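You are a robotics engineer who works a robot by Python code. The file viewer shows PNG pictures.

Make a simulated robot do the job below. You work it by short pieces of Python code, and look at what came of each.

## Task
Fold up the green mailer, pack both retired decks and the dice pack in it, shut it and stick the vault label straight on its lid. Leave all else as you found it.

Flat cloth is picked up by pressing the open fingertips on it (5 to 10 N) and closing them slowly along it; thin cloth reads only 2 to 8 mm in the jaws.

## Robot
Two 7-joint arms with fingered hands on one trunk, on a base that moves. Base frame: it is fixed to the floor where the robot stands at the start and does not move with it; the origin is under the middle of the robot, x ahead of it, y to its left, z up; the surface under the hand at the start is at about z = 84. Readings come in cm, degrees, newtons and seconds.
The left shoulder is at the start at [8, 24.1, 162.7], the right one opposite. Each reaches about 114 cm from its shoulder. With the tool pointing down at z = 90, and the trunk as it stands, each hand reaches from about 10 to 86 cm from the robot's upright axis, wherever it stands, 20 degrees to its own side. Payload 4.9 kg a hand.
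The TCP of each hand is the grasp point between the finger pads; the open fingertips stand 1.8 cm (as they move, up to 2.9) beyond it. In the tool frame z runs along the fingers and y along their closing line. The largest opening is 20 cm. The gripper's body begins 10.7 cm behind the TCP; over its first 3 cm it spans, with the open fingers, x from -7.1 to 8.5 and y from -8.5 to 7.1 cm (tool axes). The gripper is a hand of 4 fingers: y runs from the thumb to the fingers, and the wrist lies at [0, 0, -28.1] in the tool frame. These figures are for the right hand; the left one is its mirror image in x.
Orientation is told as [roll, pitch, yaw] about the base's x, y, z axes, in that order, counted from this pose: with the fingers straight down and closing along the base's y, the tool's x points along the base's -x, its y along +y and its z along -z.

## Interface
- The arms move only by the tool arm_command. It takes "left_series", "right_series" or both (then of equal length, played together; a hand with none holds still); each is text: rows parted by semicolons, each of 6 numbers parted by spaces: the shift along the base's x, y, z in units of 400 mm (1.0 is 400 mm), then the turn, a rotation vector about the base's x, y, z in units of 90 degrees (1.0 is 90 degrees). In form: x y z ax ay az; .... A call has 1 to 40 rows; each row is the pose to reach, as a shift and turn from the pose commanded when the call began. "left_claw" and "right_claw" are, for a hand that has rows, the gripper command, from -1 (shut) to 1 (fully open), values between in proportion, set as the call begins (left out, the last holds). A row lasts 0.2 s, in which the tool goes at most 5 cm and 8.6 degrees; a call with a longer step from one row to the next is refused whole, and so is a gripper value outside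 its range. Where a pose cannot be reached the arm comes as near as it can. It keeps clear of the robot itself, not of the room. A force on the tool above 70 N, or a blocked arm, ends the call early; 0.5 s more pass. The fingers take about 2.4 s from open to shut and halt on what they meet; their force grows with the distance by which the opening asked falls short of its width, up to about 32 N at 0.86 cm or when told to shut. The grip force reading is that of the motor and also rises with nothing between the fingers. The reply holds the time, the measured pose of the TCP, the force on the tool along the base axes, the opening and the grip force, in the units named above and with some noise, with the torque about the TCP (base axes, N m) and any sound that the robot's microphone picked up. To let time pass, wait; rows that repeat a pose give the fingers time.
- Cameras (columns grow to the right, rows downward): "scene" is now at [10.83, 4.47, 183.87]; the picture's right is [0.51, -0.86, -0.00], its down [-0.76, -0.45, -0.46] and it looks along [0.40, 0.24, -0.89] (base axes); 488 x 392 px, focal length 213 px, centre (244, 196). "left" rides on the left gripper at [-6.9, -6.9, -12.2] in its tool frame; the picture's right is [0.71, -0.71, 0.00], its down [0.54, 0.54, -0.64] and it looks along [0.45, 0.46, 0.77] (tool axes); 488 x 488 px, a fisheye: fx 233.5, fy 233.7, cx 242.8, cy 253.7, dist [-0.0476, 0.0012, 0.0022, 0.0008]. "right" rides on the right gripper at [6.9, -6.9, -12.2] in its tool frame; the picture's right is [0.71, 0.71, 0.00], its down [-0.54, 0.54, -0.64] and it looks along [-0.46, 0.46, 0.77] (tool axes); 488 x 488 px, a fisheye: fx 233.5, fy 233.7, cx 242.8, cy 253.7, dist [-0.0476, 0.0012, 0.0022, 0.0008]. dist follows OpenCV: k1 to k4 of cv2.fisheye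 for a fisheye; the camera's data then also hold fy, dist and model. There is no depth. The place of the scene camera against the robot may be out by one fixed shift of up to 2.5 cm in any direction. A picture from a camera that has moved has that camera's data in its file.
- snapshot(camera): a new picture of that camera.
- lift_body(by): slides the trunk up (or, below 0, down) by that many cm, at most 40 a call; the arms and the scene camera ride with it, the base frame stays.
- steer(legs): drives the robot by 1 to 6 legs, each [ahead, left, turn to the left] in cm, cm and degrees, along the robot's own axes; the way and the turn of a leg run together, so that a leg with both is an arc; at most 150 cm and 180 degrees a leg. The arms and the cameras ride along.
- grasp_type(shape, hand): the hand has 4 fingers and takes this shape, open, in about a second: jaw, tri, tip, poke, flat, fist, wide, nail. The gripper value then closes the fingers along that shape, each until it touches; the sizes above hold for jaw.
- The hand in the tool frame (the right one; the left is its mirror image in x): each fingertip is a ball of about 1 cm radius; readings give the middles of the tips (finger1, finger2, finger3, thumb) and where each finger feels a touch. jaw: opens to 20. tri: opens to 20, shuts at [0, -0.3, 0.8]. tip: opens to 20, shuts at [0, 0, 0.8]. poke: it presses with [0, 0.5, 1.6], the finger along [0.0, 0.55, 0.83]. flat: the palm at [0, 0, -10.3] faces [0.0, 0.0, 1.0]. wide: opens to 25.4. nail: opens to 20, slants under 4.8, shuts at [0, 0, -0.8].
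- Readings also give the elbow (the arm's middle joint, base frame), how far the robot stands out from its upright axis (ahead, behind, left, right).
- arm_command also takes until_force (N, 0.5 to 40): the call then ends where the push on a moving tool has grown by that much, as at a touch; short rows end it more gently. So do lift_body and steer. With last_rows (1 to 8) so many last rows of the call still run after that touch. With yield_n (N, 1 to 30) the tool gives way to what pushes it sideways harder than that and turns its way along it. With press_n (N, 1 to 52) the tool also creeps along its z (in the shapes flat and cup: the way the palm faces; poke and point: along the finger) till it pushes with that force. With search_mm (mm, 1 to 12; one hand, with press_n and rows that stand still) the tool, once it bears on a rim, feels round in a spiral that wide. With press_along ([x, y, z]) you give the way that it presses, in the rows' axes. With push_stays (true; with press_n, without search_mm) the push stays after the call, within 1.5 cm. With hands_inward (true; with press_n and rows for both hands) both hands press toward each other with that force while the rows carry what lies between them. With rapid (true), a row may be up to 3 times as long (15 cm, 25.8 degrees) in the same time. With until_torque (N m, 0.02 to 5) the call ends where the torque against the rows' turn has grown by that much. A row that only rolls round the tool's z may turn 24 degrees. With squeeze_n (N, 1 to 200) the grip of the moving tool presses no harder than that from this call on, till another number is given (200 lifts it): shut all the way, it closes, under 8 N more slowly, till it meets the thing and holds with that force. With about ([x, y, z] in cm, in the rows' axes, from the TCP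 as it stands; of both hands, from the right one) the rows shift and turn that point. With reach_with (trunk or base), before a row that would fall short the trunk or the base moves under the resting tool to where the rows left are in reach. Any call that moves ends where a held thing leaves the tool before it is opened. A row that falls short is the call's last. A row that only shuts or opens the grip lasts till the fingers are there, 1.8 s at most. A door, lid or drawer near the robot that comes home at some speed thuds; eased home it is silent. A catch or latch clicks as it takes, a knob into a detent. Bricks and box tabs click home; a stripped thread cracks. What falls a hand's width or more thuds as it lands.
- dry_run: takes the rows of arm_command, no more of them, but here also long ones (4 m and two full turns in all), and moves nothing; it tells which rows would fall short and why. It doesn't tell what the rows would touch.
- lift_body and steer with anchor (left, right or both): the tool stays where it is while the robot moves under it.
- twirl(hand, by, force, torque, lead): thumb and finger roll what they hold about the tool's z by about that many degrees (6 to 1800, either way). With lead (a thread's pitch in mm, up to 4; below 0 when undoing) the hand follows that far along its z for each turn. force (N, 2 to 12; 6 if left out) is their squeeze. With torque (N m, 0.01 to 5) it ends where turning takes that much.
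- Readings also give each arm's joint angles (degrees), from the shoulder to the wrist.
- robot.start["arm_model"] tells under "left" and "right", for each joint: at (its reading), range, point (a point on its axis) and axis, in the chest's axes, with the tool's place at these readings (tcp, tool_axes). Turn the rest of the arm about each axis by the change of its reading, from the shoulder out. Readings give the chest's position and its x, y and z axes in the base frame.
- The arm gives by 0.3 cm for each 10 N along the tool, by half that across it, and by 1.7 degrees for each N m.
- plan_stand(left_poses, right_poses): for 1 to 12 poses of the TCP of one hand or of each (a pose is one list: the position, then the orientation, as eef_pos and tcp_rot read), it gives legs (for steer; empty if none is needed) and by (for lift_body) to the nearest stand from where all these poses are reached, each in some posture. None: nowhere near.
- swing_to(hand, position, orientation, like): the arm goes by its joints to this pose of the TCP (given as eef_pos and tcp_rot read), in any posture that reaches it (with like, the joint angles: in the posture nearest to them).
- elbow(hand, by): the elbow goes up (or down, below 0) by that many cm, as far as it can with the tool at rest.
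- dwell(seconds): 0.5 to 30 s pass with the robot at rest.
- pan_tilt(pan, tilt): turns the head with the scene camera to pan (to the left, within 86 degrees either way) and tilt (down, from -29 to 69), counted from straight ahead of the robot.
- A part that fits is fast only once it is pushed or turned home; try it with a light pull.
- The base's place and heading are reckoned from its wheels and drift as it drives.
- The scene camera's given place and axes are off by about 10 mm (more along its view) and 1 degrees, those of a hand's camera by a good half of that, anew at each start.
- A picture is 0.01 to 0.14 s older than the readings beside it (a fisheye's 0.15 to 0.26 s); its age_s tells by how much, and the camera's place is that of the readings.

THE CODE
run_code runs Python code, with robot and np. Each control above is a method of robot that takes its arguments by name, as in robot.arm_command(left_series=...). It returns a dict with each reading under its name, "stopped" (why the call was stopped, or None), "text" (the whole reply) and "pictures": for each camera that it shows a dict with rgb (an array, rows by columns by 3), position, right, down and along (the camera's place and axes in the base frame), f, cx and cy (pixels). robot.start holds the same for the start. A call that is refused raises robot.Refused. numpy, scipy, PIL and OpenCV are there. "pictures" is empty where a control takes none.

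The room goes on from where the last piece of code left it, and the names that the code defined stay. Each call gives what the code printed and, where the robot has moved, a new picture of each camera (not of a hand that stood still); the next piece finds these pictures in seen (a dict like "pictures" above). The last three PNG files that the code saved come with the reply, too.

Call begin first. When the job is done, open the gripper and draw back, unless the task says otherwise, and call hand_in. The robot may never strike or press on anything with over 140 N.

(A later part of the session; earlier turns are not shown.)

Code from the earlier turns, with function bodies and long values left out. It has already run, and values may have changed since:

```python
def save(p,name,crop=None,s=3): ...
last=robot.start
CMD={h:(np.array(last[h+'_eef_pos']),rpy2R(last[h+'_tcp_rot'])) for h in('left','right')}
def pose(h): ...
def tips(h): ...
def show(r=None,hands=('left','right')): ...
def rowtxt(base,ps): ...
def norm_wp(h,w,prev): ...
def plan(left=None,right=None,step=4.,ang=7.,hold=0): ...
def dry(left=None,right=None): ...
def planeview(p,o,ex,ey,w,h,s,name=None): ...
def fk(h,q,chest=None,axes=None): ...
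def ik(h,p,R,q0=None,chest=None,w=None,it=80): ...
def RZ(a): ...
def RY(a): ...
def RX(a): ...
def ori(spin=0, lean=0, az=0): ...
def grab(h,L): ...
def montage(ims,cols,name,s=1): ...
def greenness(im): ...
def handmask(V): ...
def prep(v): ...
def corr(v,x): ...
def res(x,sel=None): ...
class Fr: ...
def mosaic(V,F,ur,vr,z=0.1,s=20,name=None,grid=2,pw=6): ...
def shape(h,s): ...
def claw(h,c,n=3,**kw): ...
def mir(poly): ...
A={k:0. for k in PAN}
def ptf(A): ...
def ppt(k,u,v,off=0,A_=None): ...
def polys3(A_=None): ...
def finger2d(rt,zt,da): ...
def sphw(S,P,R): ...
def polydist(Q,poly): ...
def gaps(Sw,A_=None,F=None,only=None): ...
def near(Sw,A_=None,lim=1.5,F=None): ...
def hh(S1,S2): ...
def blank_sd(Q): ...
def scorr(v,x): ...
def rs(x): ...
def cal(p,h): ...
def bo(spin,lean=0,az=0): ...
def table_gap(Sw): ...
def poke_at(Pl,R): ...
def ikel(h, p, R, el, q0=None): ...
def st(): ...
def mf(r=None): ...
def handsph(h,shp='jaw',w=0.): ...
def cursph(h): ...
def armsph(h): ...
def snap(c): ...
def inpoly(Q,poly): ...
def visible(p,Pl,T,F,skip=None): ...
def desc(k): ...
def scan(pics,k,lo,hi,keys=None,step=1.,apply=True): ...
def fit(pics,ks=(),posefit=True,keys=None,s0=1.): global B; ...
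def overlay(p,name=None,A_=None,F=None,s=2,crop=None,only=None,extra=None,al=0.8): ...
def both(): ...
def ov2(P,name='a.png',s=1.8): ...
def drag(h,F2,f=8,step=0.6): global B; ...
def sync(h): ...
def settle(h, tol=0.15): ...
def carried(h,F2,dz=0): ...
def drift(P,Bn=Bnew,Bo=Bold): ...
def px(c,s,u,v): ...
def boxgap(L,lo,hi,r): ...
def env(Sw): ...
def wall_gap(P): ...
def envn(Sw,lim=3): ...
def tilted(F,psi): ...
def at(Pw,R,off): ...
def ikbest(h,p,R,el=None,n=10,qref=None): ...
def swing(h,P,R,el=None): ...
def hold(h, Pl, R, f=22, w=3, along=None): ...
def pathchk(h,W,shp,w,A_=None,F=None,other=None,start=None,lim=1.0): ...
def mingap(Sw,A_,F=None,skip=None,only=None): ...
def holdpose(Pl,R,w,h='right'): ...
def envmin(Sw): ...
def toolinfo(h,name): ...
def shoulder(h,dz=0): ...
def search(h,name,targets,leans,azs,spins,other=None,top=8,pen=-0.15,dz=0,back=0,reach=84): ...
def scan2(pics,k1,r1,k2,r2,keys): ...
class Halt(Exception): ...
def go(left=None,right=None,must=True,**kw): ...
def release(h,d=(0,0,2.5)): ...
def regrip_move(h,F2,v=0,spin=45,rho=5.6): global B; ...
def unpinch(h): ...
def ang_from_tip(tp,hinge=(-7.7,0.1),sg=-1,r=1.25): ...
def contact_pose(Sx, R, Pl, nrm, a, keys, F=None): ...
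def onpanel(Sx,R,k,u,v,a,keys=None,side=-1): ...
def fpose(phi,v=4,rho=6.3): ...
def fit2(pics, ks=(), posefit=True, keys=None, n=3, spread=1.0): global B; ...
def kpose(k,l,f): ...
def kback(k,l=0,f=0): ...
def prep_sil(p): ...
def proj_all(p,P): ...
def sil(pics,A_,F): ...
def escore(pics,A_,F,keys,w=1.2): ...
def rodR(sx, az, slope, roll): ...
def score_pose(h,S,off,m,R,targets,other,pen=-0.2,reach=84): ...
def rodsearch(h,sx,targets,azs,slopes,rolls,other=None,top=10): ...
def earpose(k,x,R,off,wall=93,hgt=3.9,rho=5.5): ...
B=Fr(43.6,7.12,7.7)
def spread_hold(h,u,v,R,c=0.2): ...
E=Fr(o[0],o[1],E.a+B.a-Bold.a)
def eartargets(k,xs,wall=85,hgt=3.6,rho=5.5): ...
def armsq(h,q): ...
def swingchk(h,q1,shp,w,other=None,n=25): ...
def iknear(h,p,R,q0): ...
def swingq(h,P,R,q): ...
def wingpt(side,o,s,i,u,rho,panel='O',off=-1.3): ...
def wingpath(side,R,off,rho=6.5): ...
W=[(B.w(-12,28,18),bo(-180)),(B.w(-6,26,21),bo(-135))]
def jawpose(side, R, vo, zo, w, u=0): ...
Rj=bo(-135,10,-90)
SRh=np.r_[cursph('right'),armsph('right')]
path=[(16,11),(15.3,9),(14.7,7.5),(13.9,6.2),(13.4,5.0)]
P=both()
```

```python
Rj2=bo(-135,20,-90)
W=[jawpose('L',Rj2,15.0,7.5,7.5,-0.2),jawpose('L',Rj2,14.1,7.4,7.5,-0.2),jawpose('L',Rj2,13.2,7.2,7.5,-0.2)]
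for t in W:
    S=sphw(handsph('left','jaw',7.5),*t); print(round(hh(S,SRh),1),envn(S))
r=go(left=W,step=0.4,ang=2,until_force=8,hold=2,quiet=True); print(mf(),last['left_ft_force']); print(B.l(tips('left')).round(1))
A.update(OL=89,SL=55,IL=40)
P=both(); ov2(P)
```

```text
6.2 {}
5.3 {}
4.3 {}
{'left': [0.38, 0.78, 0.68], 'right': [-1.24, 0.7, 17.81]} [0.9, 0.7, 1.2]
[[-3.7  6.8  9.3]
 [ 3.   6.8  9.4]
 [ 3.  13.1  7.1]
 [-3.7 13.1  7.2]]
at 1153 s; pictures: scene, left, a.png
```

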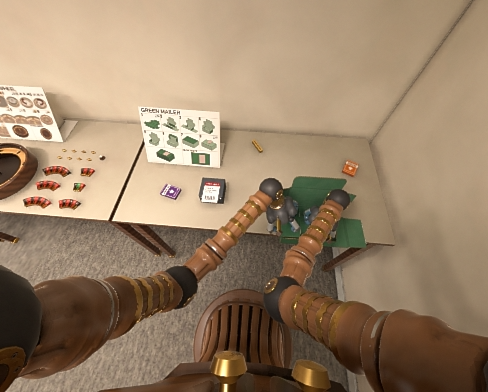

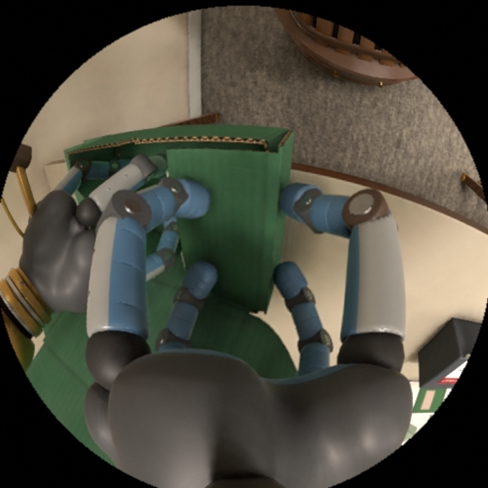

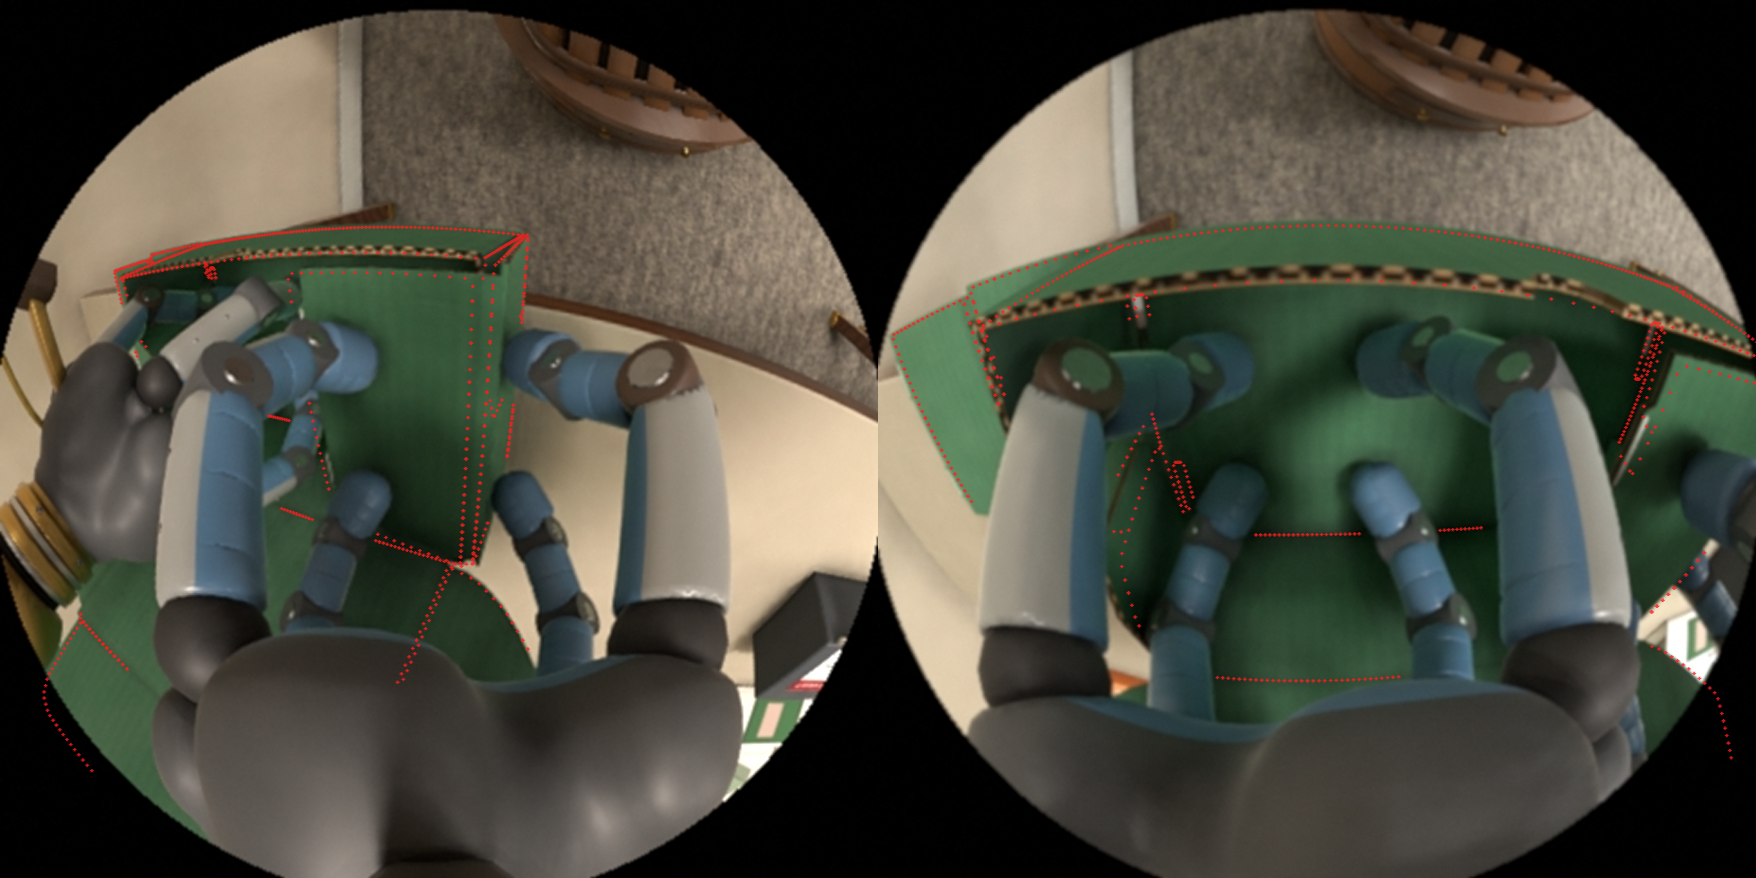

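```python
W=[jawpose('L',bo(-135,l,-90),vo,zo,7.5,-0.1) for l,vo,zo in ((20,13.0,6.8),(17,13.0,6.0),(13,13.0,5.0),(10,13.0,4.0),(8,13.0,3.2))]
r=go(left=W,step=0.4,ang=2,until_force=10,hold=2,quiet=True); print(mf(),last['left_ft_force']); print(B.l(tips('left')).round(1))
A.update(OL=89.5,SL=80,IL=62)
P=both(); ov2(P)
```

```text
{'left': [1.0, -0.87, 1.27], 'right': [-0.56, 0.52, 17.51]} [0.4, -1.1, 1.8]
[[-3.6  6.2  4.1]
 [ 3.1  6.2  4. ]
 [ 3.2 12.9  3.1]
 [-3.5 12.9  3.3]]
at 1157 s; pictures: scene, left, a.png
```

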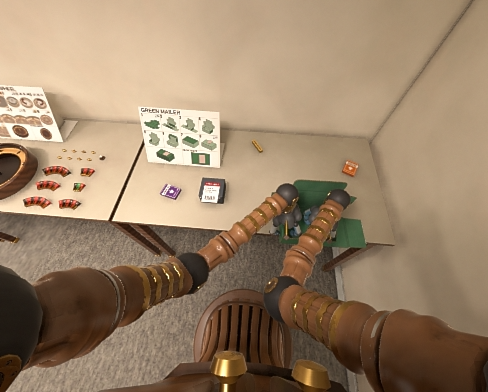

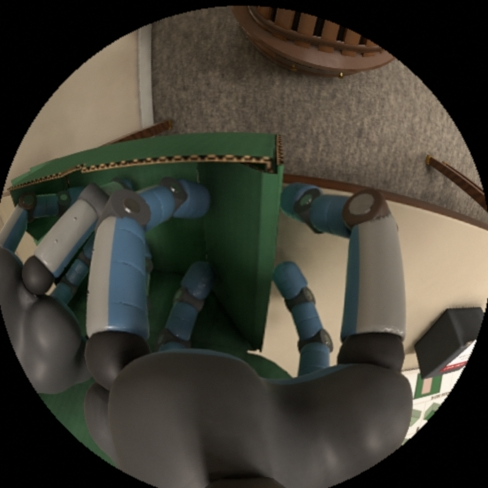

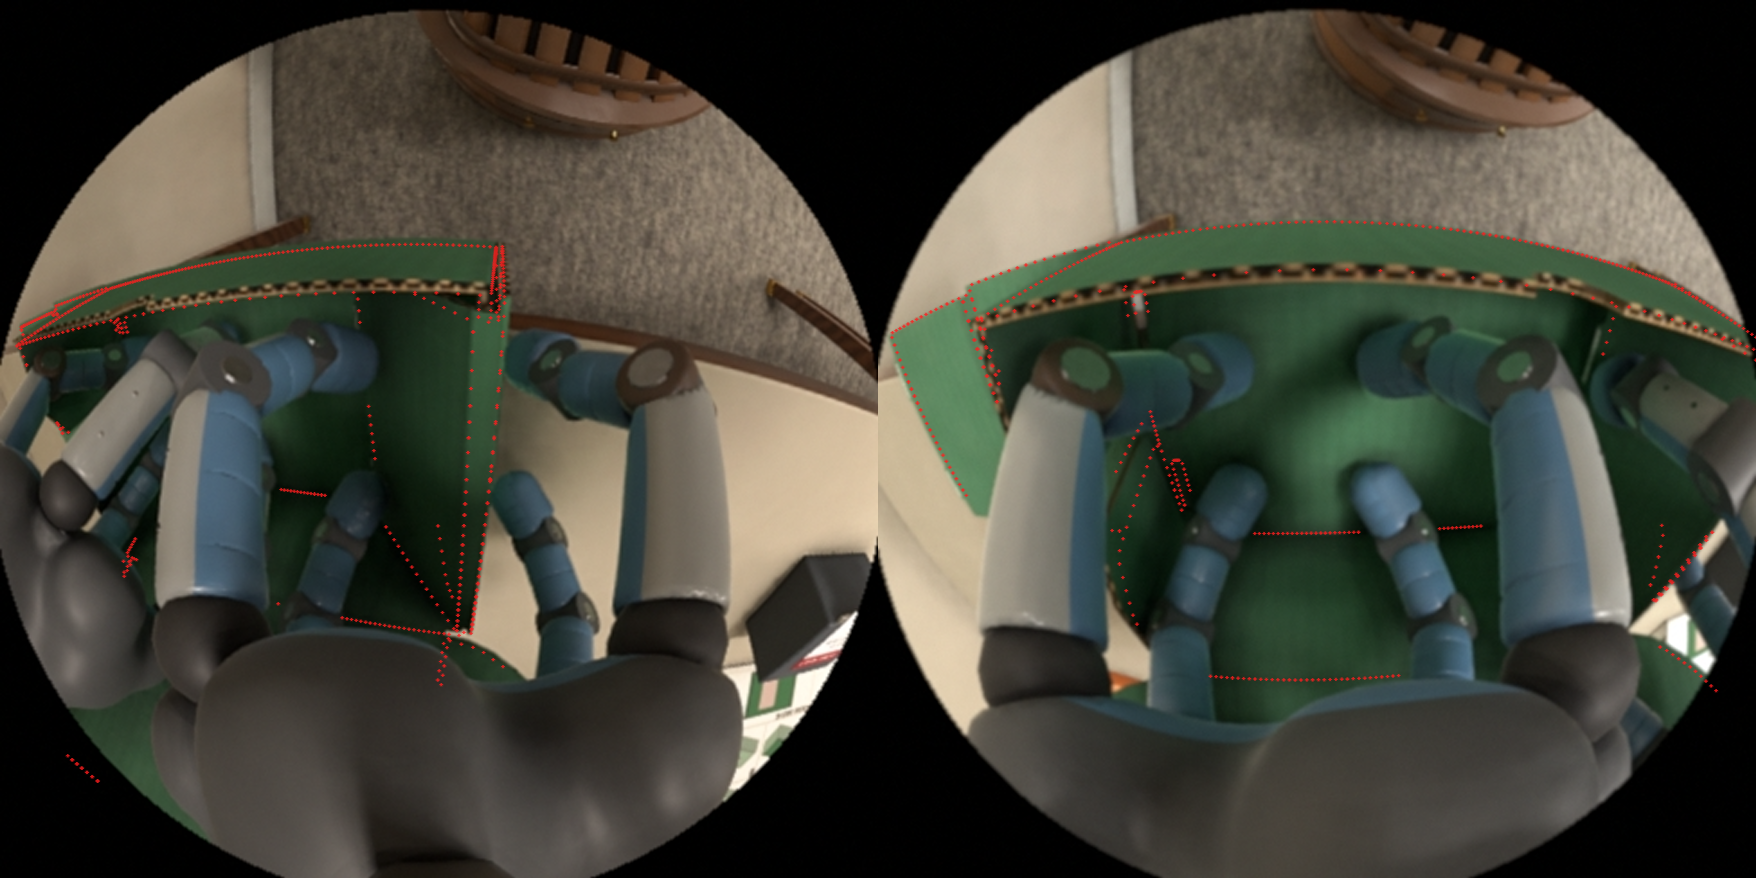

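```python
def closestep(h,side,R,vo,zo,w,u=-0.1,wp=None):
    t=jawpose(side,R,vo,zo,wp if wp is not None else w,u)
    r=go(**{h:t,h+'_claw':w/10-1},step=0.35,ang=2,hold=3,quiet=True,must=False)
    print(w,mf()[h],'w',last[h+'_gripper_width'],'ff',last[h+'_finger_force'],B.l(tips(h)).round(1).tolist(),r['stopped']); return r
for w,l in ((6,6),(4.5,5),(3,4)):
    closestep('left','L',bo(-135,l,-90),13.0,3.0,w)
A.update(OL=90,SL=88,IL=80)
P=both(); ov2(P)
```

```text
6 [0.12, -1.81, 0.29] w 6.51 ff 9.8 [[-3.1, 7.4, 3.6], [2.3, 7.3, 3.6], [2.1, 12.7, 3.2], [-2.9, 12.8, 3.1]] None
4.5 [1.01, 0.26, 2.07] w 5.03 ff 21.4 [[-2.2, 8.8, 3.5], [1.4, 8.6, 3.7], [1.2, 12.6, 3.3], [-2.1, 12.6, 3.2]] None
3 [-0.88, 1.09, -0.05] w 4.09 ff 31.2 [[-1.3, 10.1, 3.9], [0.2, 10.1, 4.0], [0.0, 12.6, 3.7], [-1.7, 12.4, 3.5]] None
at 1162 s; pictures: scene, left, a.png
```

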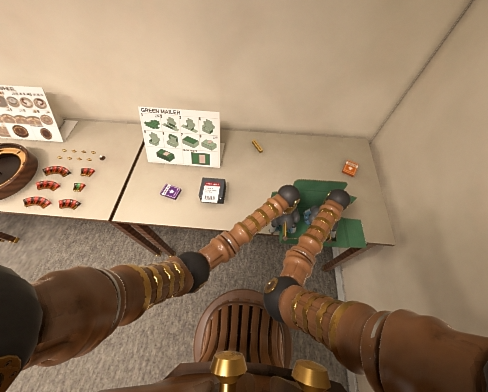

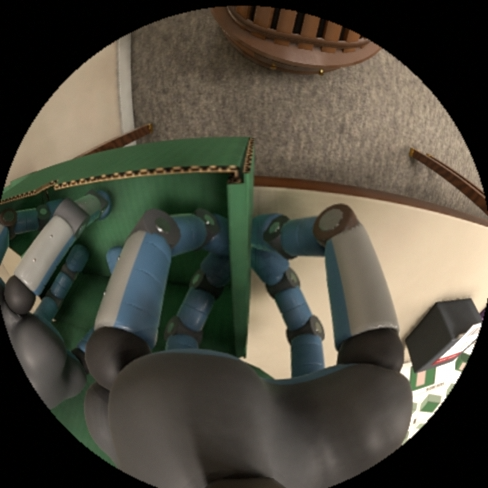

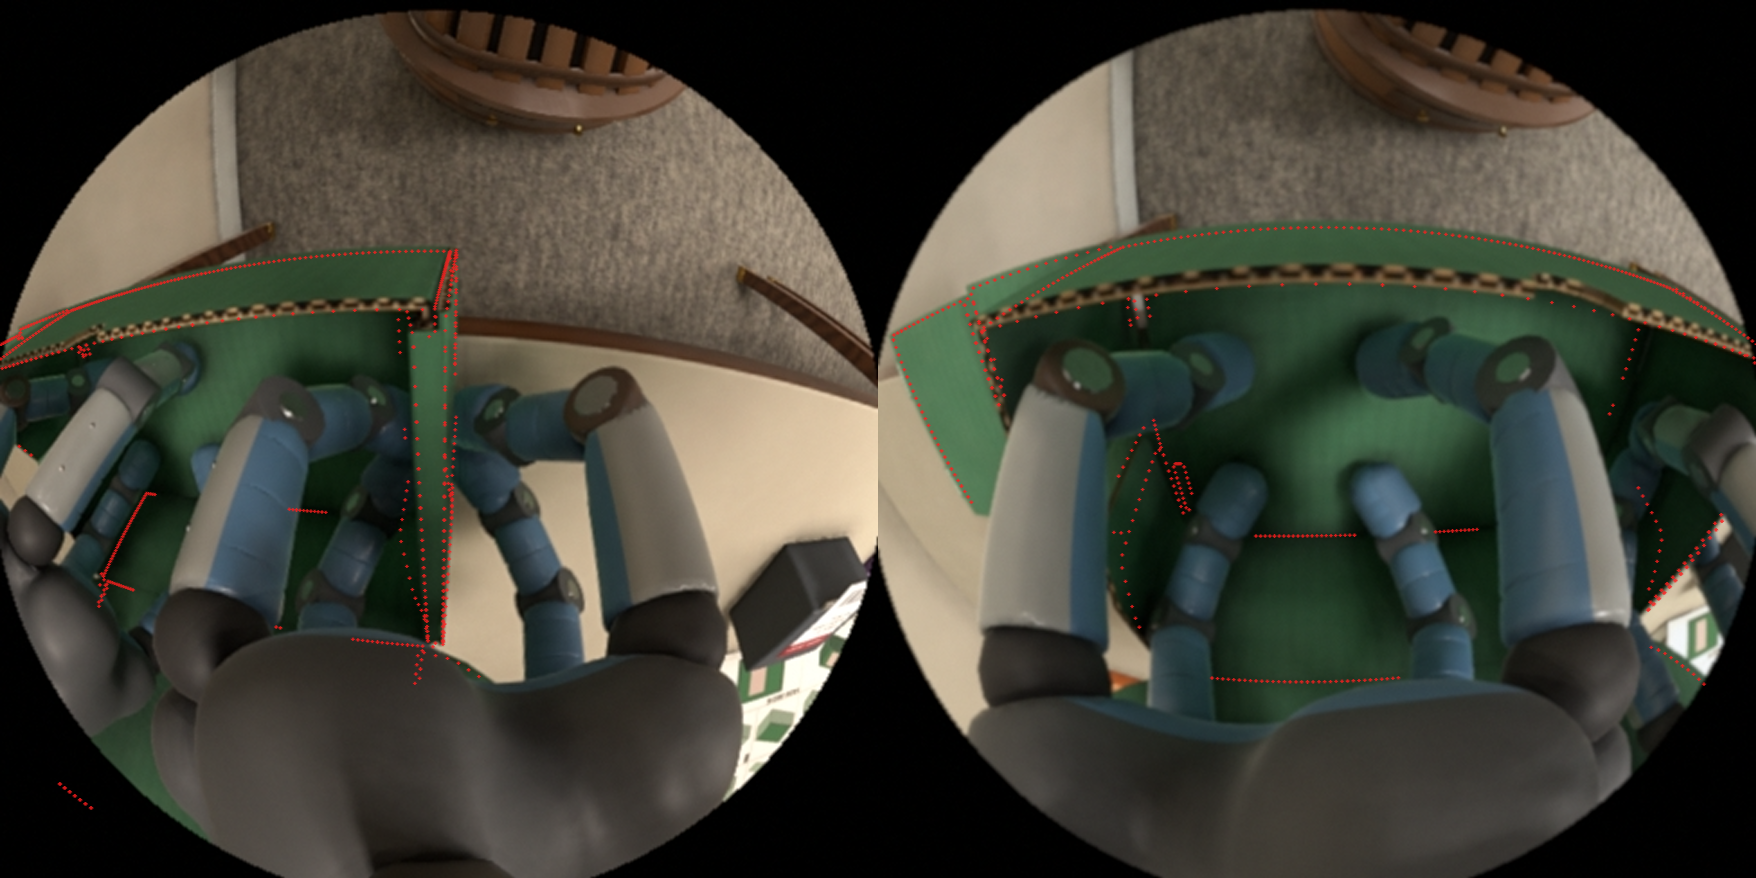

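```python
r=claw('left',-1,n=4); show(r,('left',)); print(B.l(tips('left')).round(1).tolist())
closestep('left','L',bo(-135,4,-90),13.3,3.0,5)
P=both(); save(P[0],'b.png',crop=(130,120,330,370),s=4); save(P[1],'c.png',crop=(330,130,488,370),s=4)
```

```text
t 1162.9 stopped: None
  left [41.89, 10.43, 87.7] [2.5, -2.5, -124.2] F [-1.6, 2.0, -0.6] T [0.16, 0.03, -0.03] w 4.02 ff 32.4
  > left_mean force: [-2.05, 2.12, 0.33]
  > left_touch: [[-0.98, 0.09, 0.07], [-0.16, 0.97, -0.08], [0.75, 0.01, 0.66], [-0.43, -1.09, 0.04]]
  > right_mean force: [-0.57, -0.13, 17.88]
  > right_still pressing with: 18
  > right_touch: [[3.76, 0.08, 1.93], [0.2, 3.8, 1.89], [-3.76, 0.06, 2.01], [0.07, -4.1, 1.93]]
  > left joints allow a turn about the tool's z of: [180.0, -180.0]
  > stops so far: 1
[[-1.3, 10.1, 3.9], [0.2, 10.1, 4.0], [0.0, 12.6, 3.7], [-1.7, 12.4, 3.5]]
SOUND ['heard: click, click']
5 [0.18, 5.52, -0.62] w 4.88 ff 0.0 [[-1.1, 9.6, 4.1], [1.0, 9.5, 4.0], [0.9, 12.7, 3.8], [-1.7, 12.6, 3.6]] None
at 1164 s; pictures: scene, left, b.png, c.png
```

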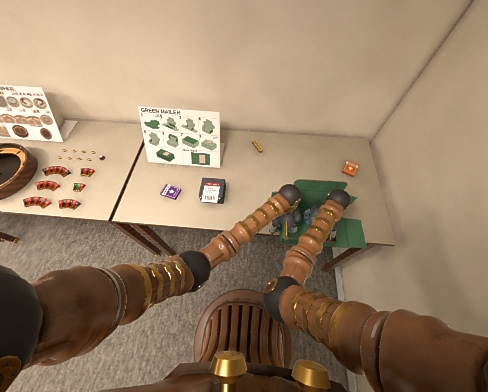

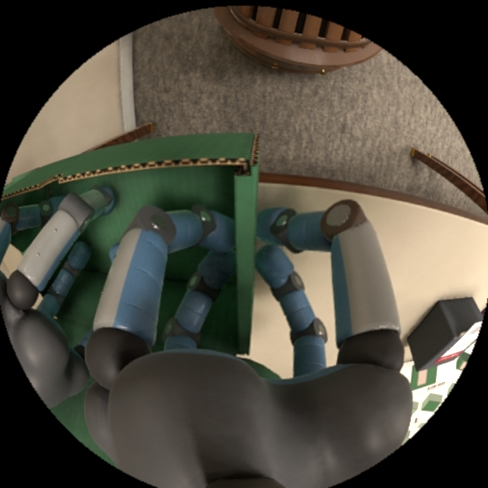

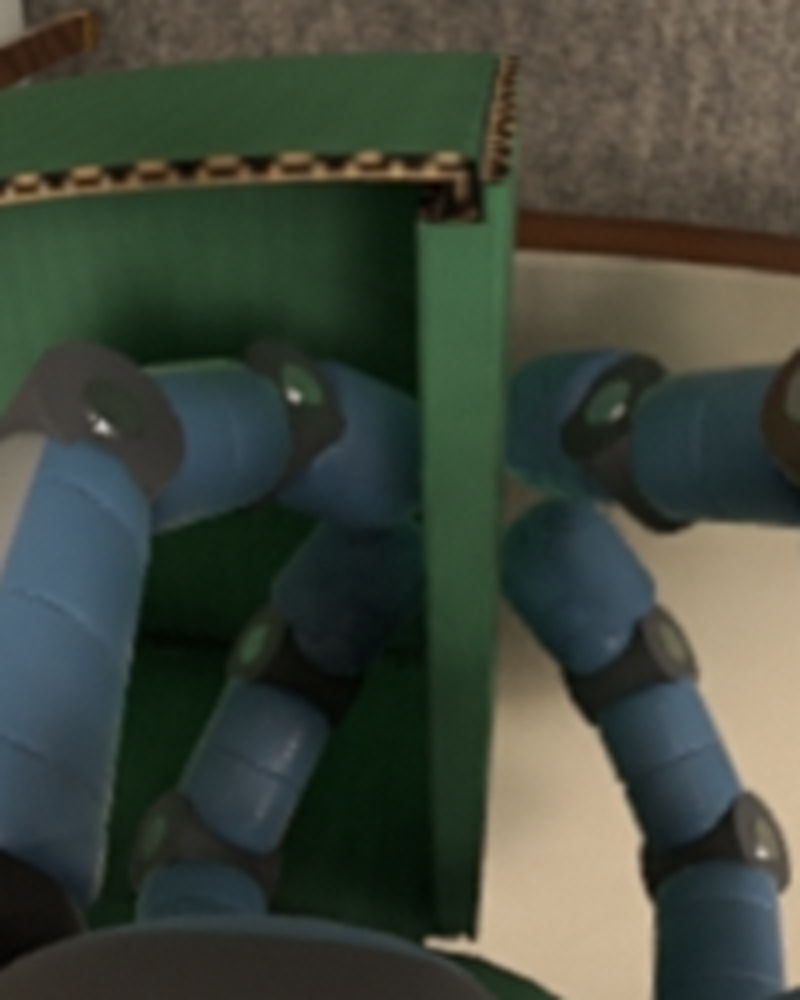

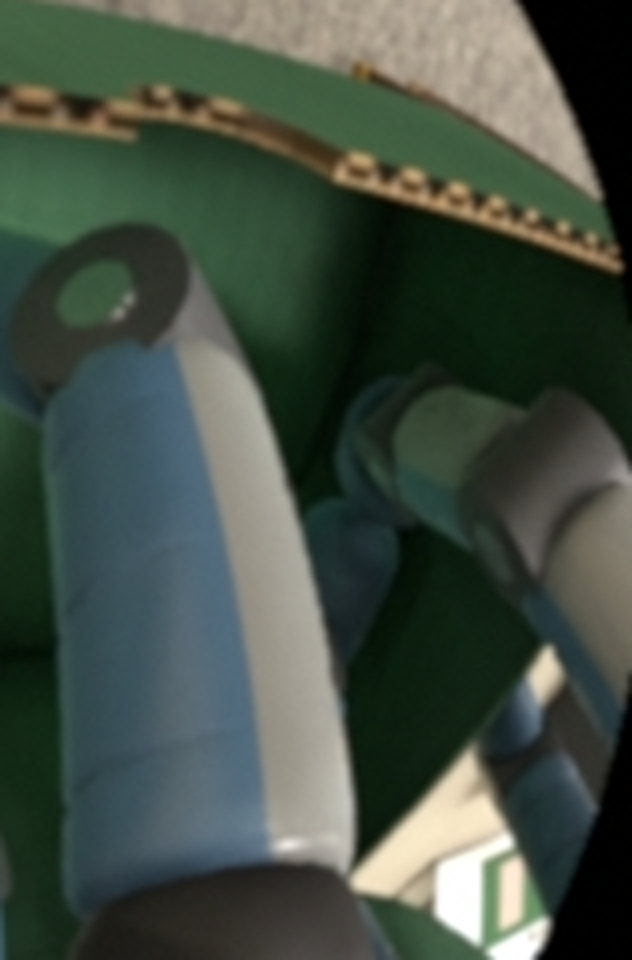

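```python
r=go(left=(B.w(-0.1,11.6,4.0),bo(-135,4,-90)),left_claw=-0.3,step=0.3,hold=6,quiet=True,must=False); print(mf(),B.l(tips('left')).round(1).tolist())
go(left=(B.w(-0.5,11.8,12),bo(-135)),step=1.5,quiet=True)
go(left=(B.w(-2,13,16),bo(-135)),step=2,quiet=True)
A.update(OL=90,SL=90,IL=90,FL=90,KL=90)
P=both(); fit2(P[:1],['F','K','lid'],posefit=True,n=3); ov2(P); save(P[0],'b.png',crop=(100,100,340,340),s=4)
```

```text
SOUND ['heard: click, click']
{'left': [-0.03, -0.04, -0.03], 'right': [-0.61, -0.38, 18.23]} [[-3.5, 8.3, 3.3], [2.8, 8.4, 3.2], [2.8, 14.7, 2.8], [-3.5, 14.7, 2.9]]
359 [44.4 -0.7] 10.9 {'F': 90.1, 'K': 87.0, 'lid': 1.0}
349 [44.34 -0.7 ] 11.6 {'F': 90.9, 'K': 87.2, 'lid': -6.4}
361 [44.38 -0.7 ] 11.0 {'F': 90.2, 'K': 86.7, 'lid': 1.3}
at 1169 s; pictures: scene, left, a.png, b.png
```

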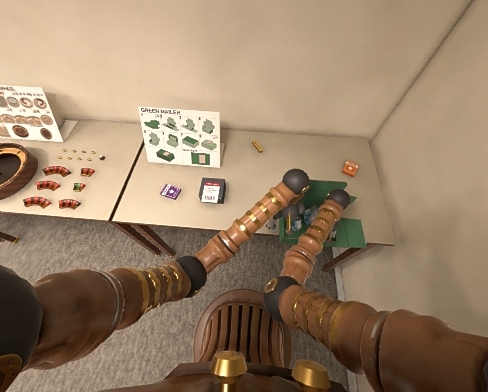

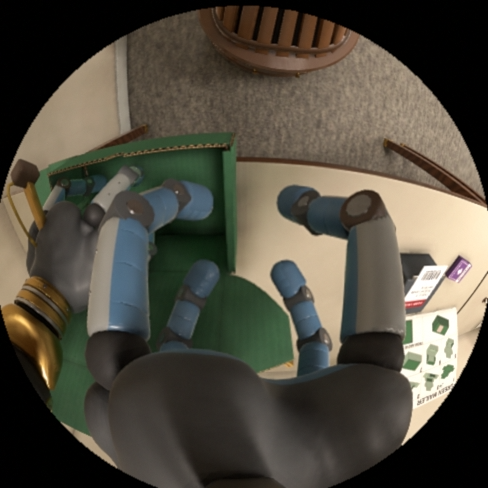

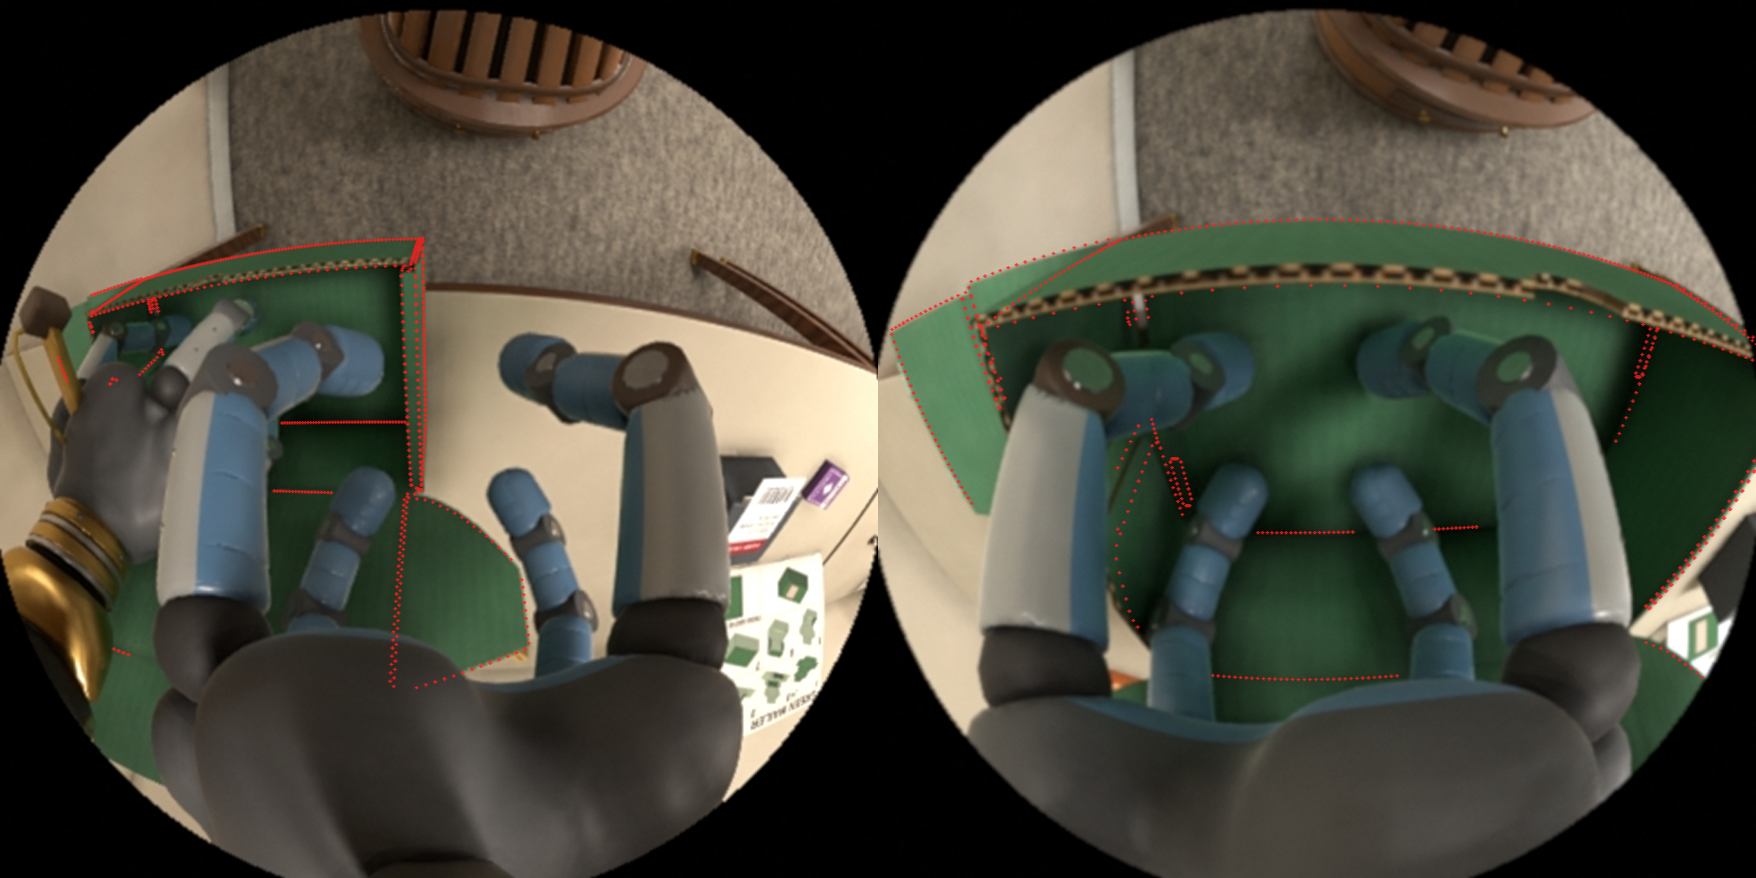

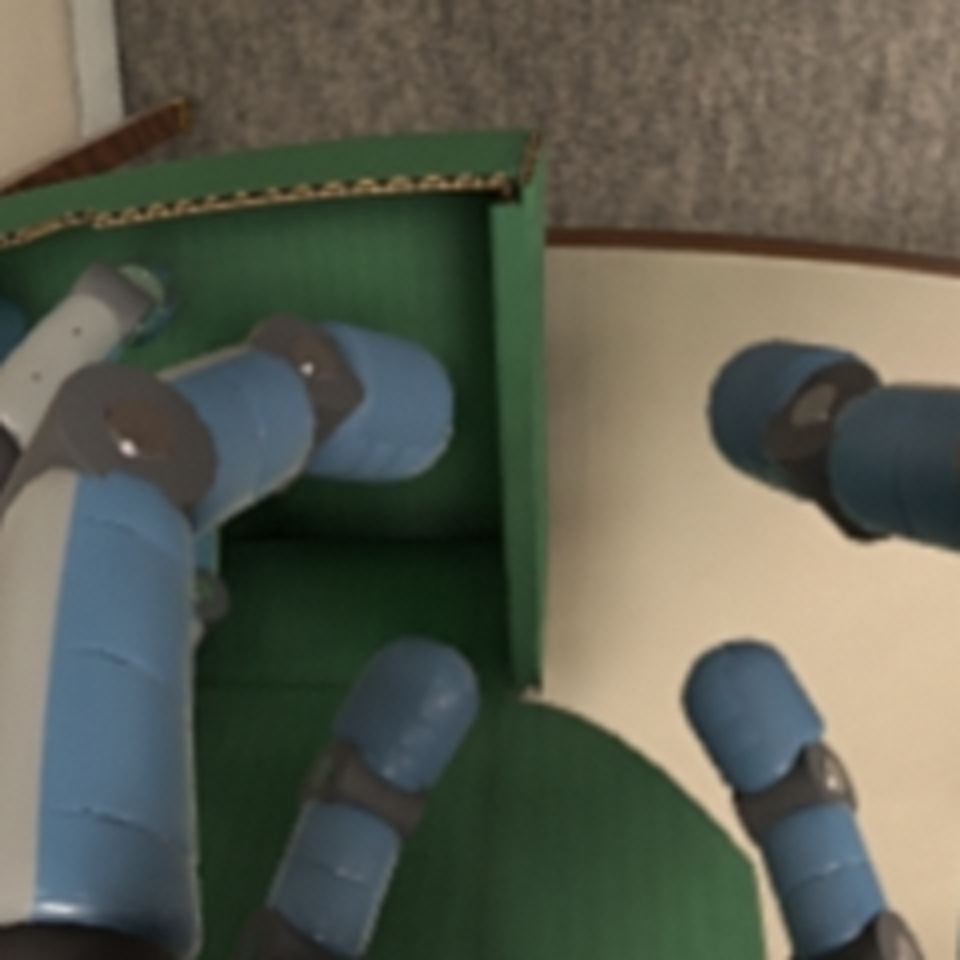

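```python
A['F']=89
release('right',(0,0,1.5))
W=[(B.w(-0.5,-5.3,12),None),(B.w(-2,-20,16),None)]
pathchk('right',W,'jaw',6,other=cursph('left'),lim=2)
go(right=W,step=2.5,quiet=True); st()
B2=Fr(*E.w(4.1,16,0)[:2],9.0)
Rg=regrip_move('left',B2,v=0,spin=-135); st()
unpinch('left')
go(left=(B.w(-3,6,15),bo(-135)),step=2.5,quiet=True)
go(right=(B.w(-2,-17,16),bo(-45)),step=2.5,quiet=True); st()
P=both(); fit2(P,['F','K','lid','FR','KR'],n=3,spread=1.5); ov2(P); print(E.l(B.w(0,0,0)))
```

```text
{'F': (1.65, 0.9, 0), 'K': (1.42, 20.9, 0), 'FR': (0.18, 31.2, 0), 'KR': (0.05, 21.2, 0), 'lid': (1.16, 20.9, 0), 'DR': (1.16, 20.9, 0)}
left B [-1.98 13.03 15.83] q [-21.6, 13.8, -22.8, 93.2, 5.3, -105.6, 1.7] elbow [5.8, 35.42, 120.48] wall 86.4
right B [ -1.9  -19.81  15.82] q [-47.1, 20.5, 88.8, 105.4, -20.9, -104.6, -93.7] elbow [12.46, 3.23, 121.28] wall 53.6
!! short left
!! off target left 2.9 0.2
Traceback (most recent call last):
  File "code138", line 7, in <module>
    Rg=regrip_move('left',B2,v=0,spin=-135); st()
  File "code65", line 6, in regrip_move
    go(**{h:[(up+[0,0,3],Rg),(up,Rg)],h+'_claw':-0.4},step=3,quiet=True); settle(h)
    ~~^^^^^^^^^^^^^^^^^^^^^^^^^^^^^^^^^^^^^^^^^^^^^^^^^^^^^^^^^^^^^^^^^^
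  File "code59", line 8, in go
    raise Halt([l for l in r['text'].split('\n') if 'out of reach' in l])
Halt: ['left hand out of reach, approached as far as the arm can: row 5 (row 5: the arm would meet the other arm; short by 0.5 cm and 0.0 degrees)']
at 1176 s; pictures: scene, right, left
```

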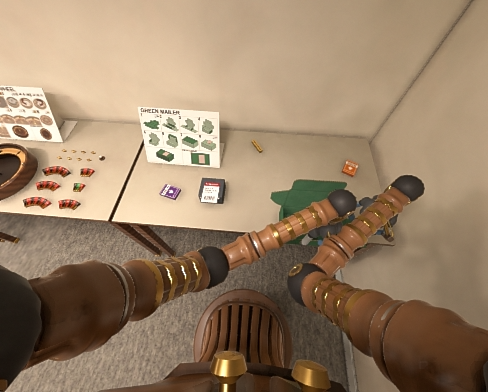

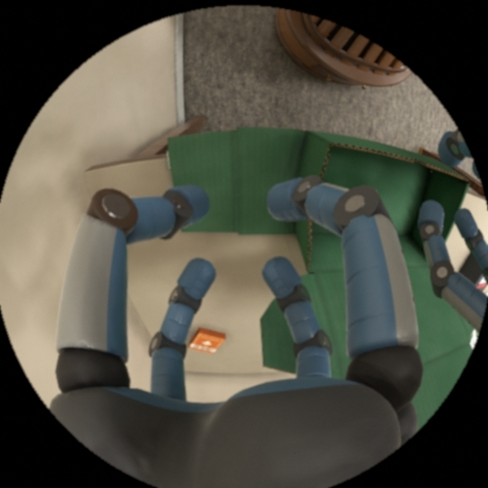

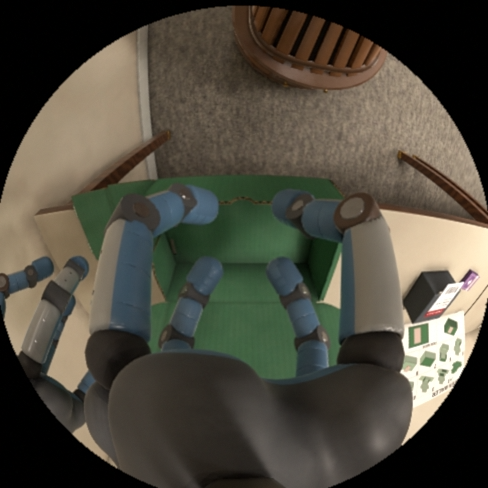

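```python
W=[(B.w(2,-27,17),None)]
pathchk('right',W,'jaw',6,lim=8)
go(right=W,step=2.5,quiet=True); st()
Rg=regrip_move('left',B2,v=3.5,spin=-135); st()
unpinch('left')
go(left=(B.w(-3,8,15),bo(-135)),step=2.5,quiet=True)
go(right=(B.w(0,-20,16),bo(-45)),step=2.5,quiet=True); st()
P=both(); fit2(P,['F','K','lid','FR','KR'],n=3,spread=1.5); ov2(P); print(E.l(B.w(0,0,0)))
```

```text
{'lid': (5.21, 10.9, 0), 'DR': (1.84, 10.9, 0), 'T': (6.06, 10.9, 0)}
left B [-7.79  0.16 15.4 ] q [-34.5, 21.6, -26.2, 82.9, 8.5, -101.8, 17.2] elbow [9.7, 29.94, 123.07] wall 80.4
right B [  1.75 -26.54  16.74] q [-21.7, 22.6, 67.1, 96.3, -21.2, -104.2, -95.7] elbow [18.35, -1.56, 122.82] wall 47.8
grip 0.68 11.9
left B [-7.63  3.59  6.61] q [-17.6, -1.1, -18.6, 97.4, -1.0, -95.0, -9.3] elbow [-4.97, 37.99, 118.53] wall 90.9
right B [  2.75 -44.51  16.76] q [-21.5, 22.7, 67.1, 96.1, -21.2, -104.1, -95.8] elbow [18.2, -1.06, 122.34] wall 48.4
left B [-2.95  8.05 15.26] q [-13.8, 2.9, -15.0, 105.0, 0.8, -107.4, -16.3] elbow [-1.47, 38.27, 118.67] wall 90.5
right B [ -0.12 -19.87  16.02] q [-69.0, -1.3, 70.8, 109.8, 1.4, -109.2, -46.1] elbow [4.24, -8.11, 118.34] wall 43.9
524 [41.56 16.74] 6.8 {'F': 90.6, 'K': 89.7, 'lid': 0.6, 'FR': 87.0, 'KR': 81.0}
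535 [41.59 16.73] 7.0 {'F': 90.4, 'K': 88.0, 'lid': 3.7, 'FR': 81.3, 'KR': 79.3}
506 [41.59 16.76] 7.0 {'F': 88.9, 'K': 90.6, 'lid': -0.6, 'FR': 81.2, 'KR': 87.1}
[ 4.17 15.59  0.  ]
at 1203 s; pictures: scene, right, left, a.png
```

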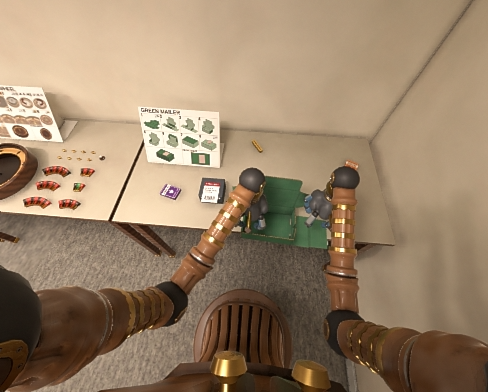

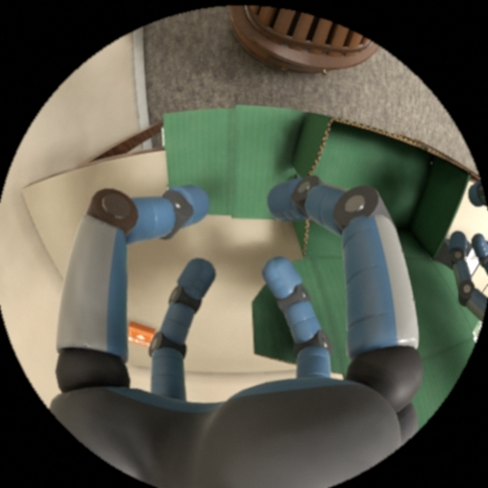

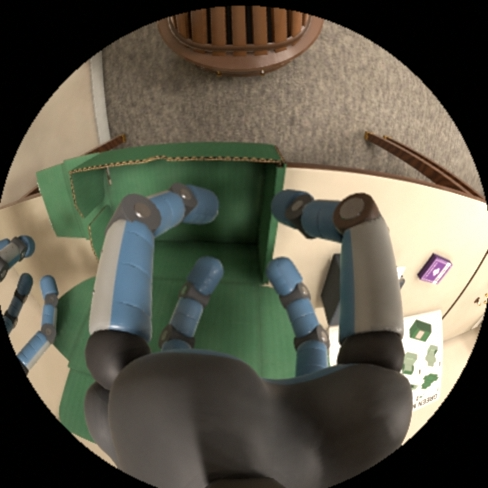

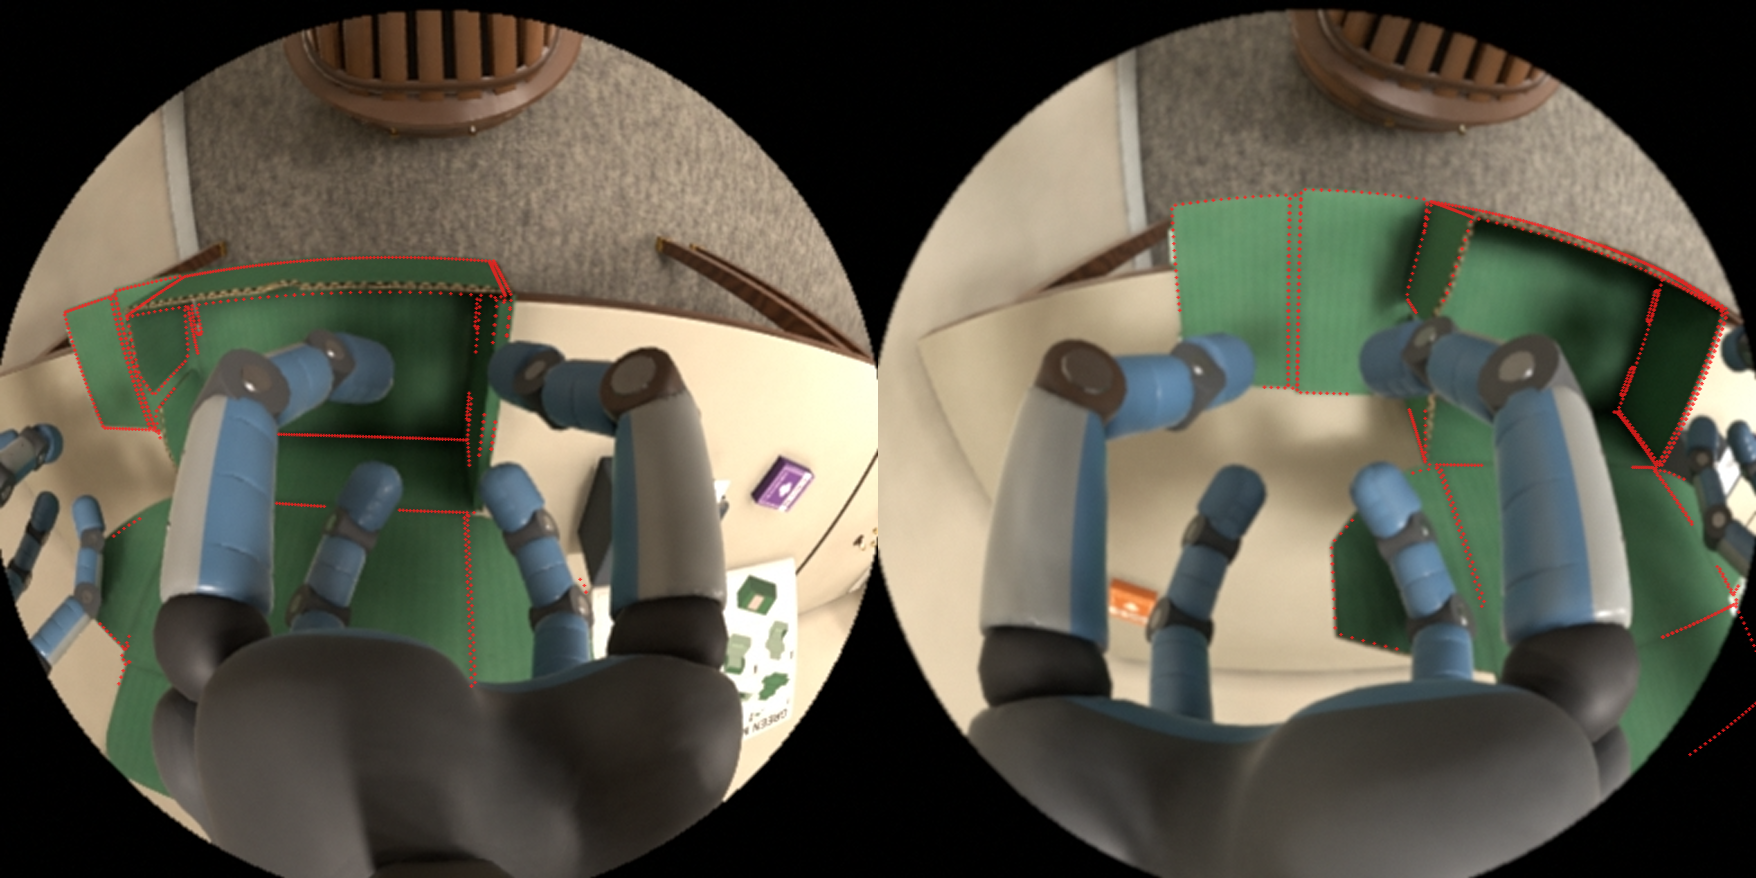

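```python
A.update(F=89.5,K=88.5,lid=2.5,FR=81,KR=83)
RhL=bo(-135)
go(left=(B.w(-0.3,4.7,12),RhL),step=2.5,quiet=True)
hold('left',(-0.2,4.7),RhL,20,w=6)
SLh=np.r_[cursph('left'),armsph('left')]
S6=handsph('right','jaw',6)
Re=bo(-45,30,90)
Wp=[]
for x in (70,81,95,108,118):
    a=dict(A,FR=x,KR=x); t=contact_pose(S6,Re,(0,-11.6+5.5*np.sin(np.radians(x-90))-2,6.0),(0,-1,0),a,['FR','KR'])
    S=sphw(S6,*t); print(x,B.l(t[0]).round(1),near(S,a,1.5),round(hh(S,SLh),1)); Wp.append(t)
Rl=bo(-45,45,0)
for x in (2.5,-10):
    a=dict(A,lid=x); t=contact_pose(S6,Rl,(8,-8.5,20),(-1,0,0),a,['lid']); S=sphw(S6,*t); print(x,B.l(t[0]).round(1),near(S,a,1.5),round(hh(S,SLh),1))
```

```text
hold [-4.01, 1.32, 17.36] [[-3.1, 1.8, 1.6], [2.5, 1.8, 1.5], [2.5, 7.5, 1.4], [-3.1, 7.4, 1.5]]
70 [  0.  -17.6   6. ] {'FR': (0.01, 2.9, [-14.2, -17.4, -1.2]), 'KR': (-0.03, 12.9, [14.2, -17.5, -1.2]), 'DR': (1.1, 10.9, [20.5, -15.3, 2.5])} 11.5
81 [  0.  -16.7   6. ] {'FR': (0.01, 2.5, [-15.3, -16.1, -1.2]), 'KR': (-0.01, 12.4, [15.3, -16.2, -1.2]), 'DR': (1.1, 10.9, [20.5, -14.3, 2.5])} 10.6
95 [  0.  -15.6   6. ] {'FR': (-0.02, 2.5, [-15.3, -15.7, -1.2]), 'KR': (-0.01, 12.4, [15.3, -15.9, -1.2]), 'DR': (1.1, 10.9, [20.5, -13.2, 2.5])} 9.5
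108 [ -0.  -14.7   6. ] {'FR': (-0.0, 2.5, [-15.3, -15.6, -1.2]), 'KR': (0.04, 12.4, [15.3, -15.8, -1.2]), 'DR': (1.1, 10.9, [20.5, -12.3, 2.5])} 8.6
118 [  0.  -13.9   6. ] {'FR': (-0.01, 2.5, [-15.3, -15.7, -1.2]), 'KR': (0.04, 12.2, [15.8, -15.6, -1.0]), 'lid': (1.19, 10.9, [20.5, -11.5, 2.5]), 'DR': (1.1, 10.9, [20.5, -11.5, 2.5])} 7.8
2.5 [ 3.8 -8.5 20. ] {'lid': (-0.02, 12.9, [29.0, -5.7, 1.4]), 'DR': (-0.02, 22.9, [29.0, -11.3, 1.4]), 'T': (0.2, 11.9, [31.2, -4.2, 1.4])} 2.2
-10 [ 6.7 -8.5 20. ] {'lid': (-0.03, 12.9, [29.0, -5.7, 1.4]), 'DR': (-0.03, 22.9, [29.0, -11.3, 1.4]), 'T': (0.45, 12.4, [30.1, -5.0, 1.6])} 2.2
at 1210 s; pictures: scene, left
```

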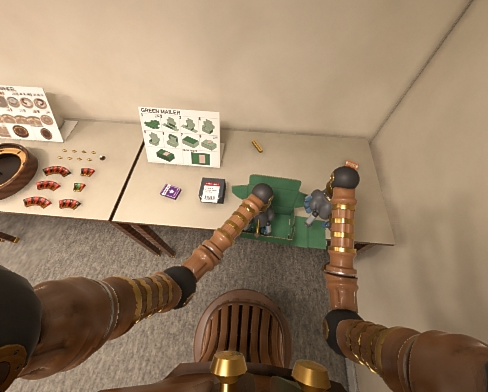

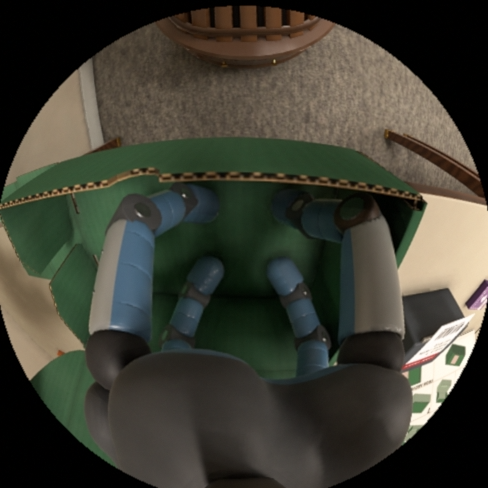

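```python
claw('right',-0.4,n=3); print(mf())
P=both(); fit2(P[1:],['F','K','lid','FR','KR'],n=3,spread=1.5); ov2(P); print(E.l(B.w(0,0,0)))
```

```text
{'left': [-5.51, 1.93, 19.84], 'right': [-0.39, -0.12, 0.08]}
283 [41.7  17.56] 5.5 {'F': 88.5, 'K': 87.1, 'lid': 5.5, 'FR': 89.7, 'KR': 79.2}
308 [41.75 17.57] 5.2 {'F': 87.6, 'K': 88.4, 'lid': 3.4, 'FR': 86.1, 'KR': 79.1}
328 [41.79 17.58] 5.1 {'F': 87.6, 'K': 90.7, 'lid': 0.1, 'FR': 77.0, 'KR': 79.8}
[ 4.51 16.4   0.  ]
at 1211 s; pictures: scene, a.png
```

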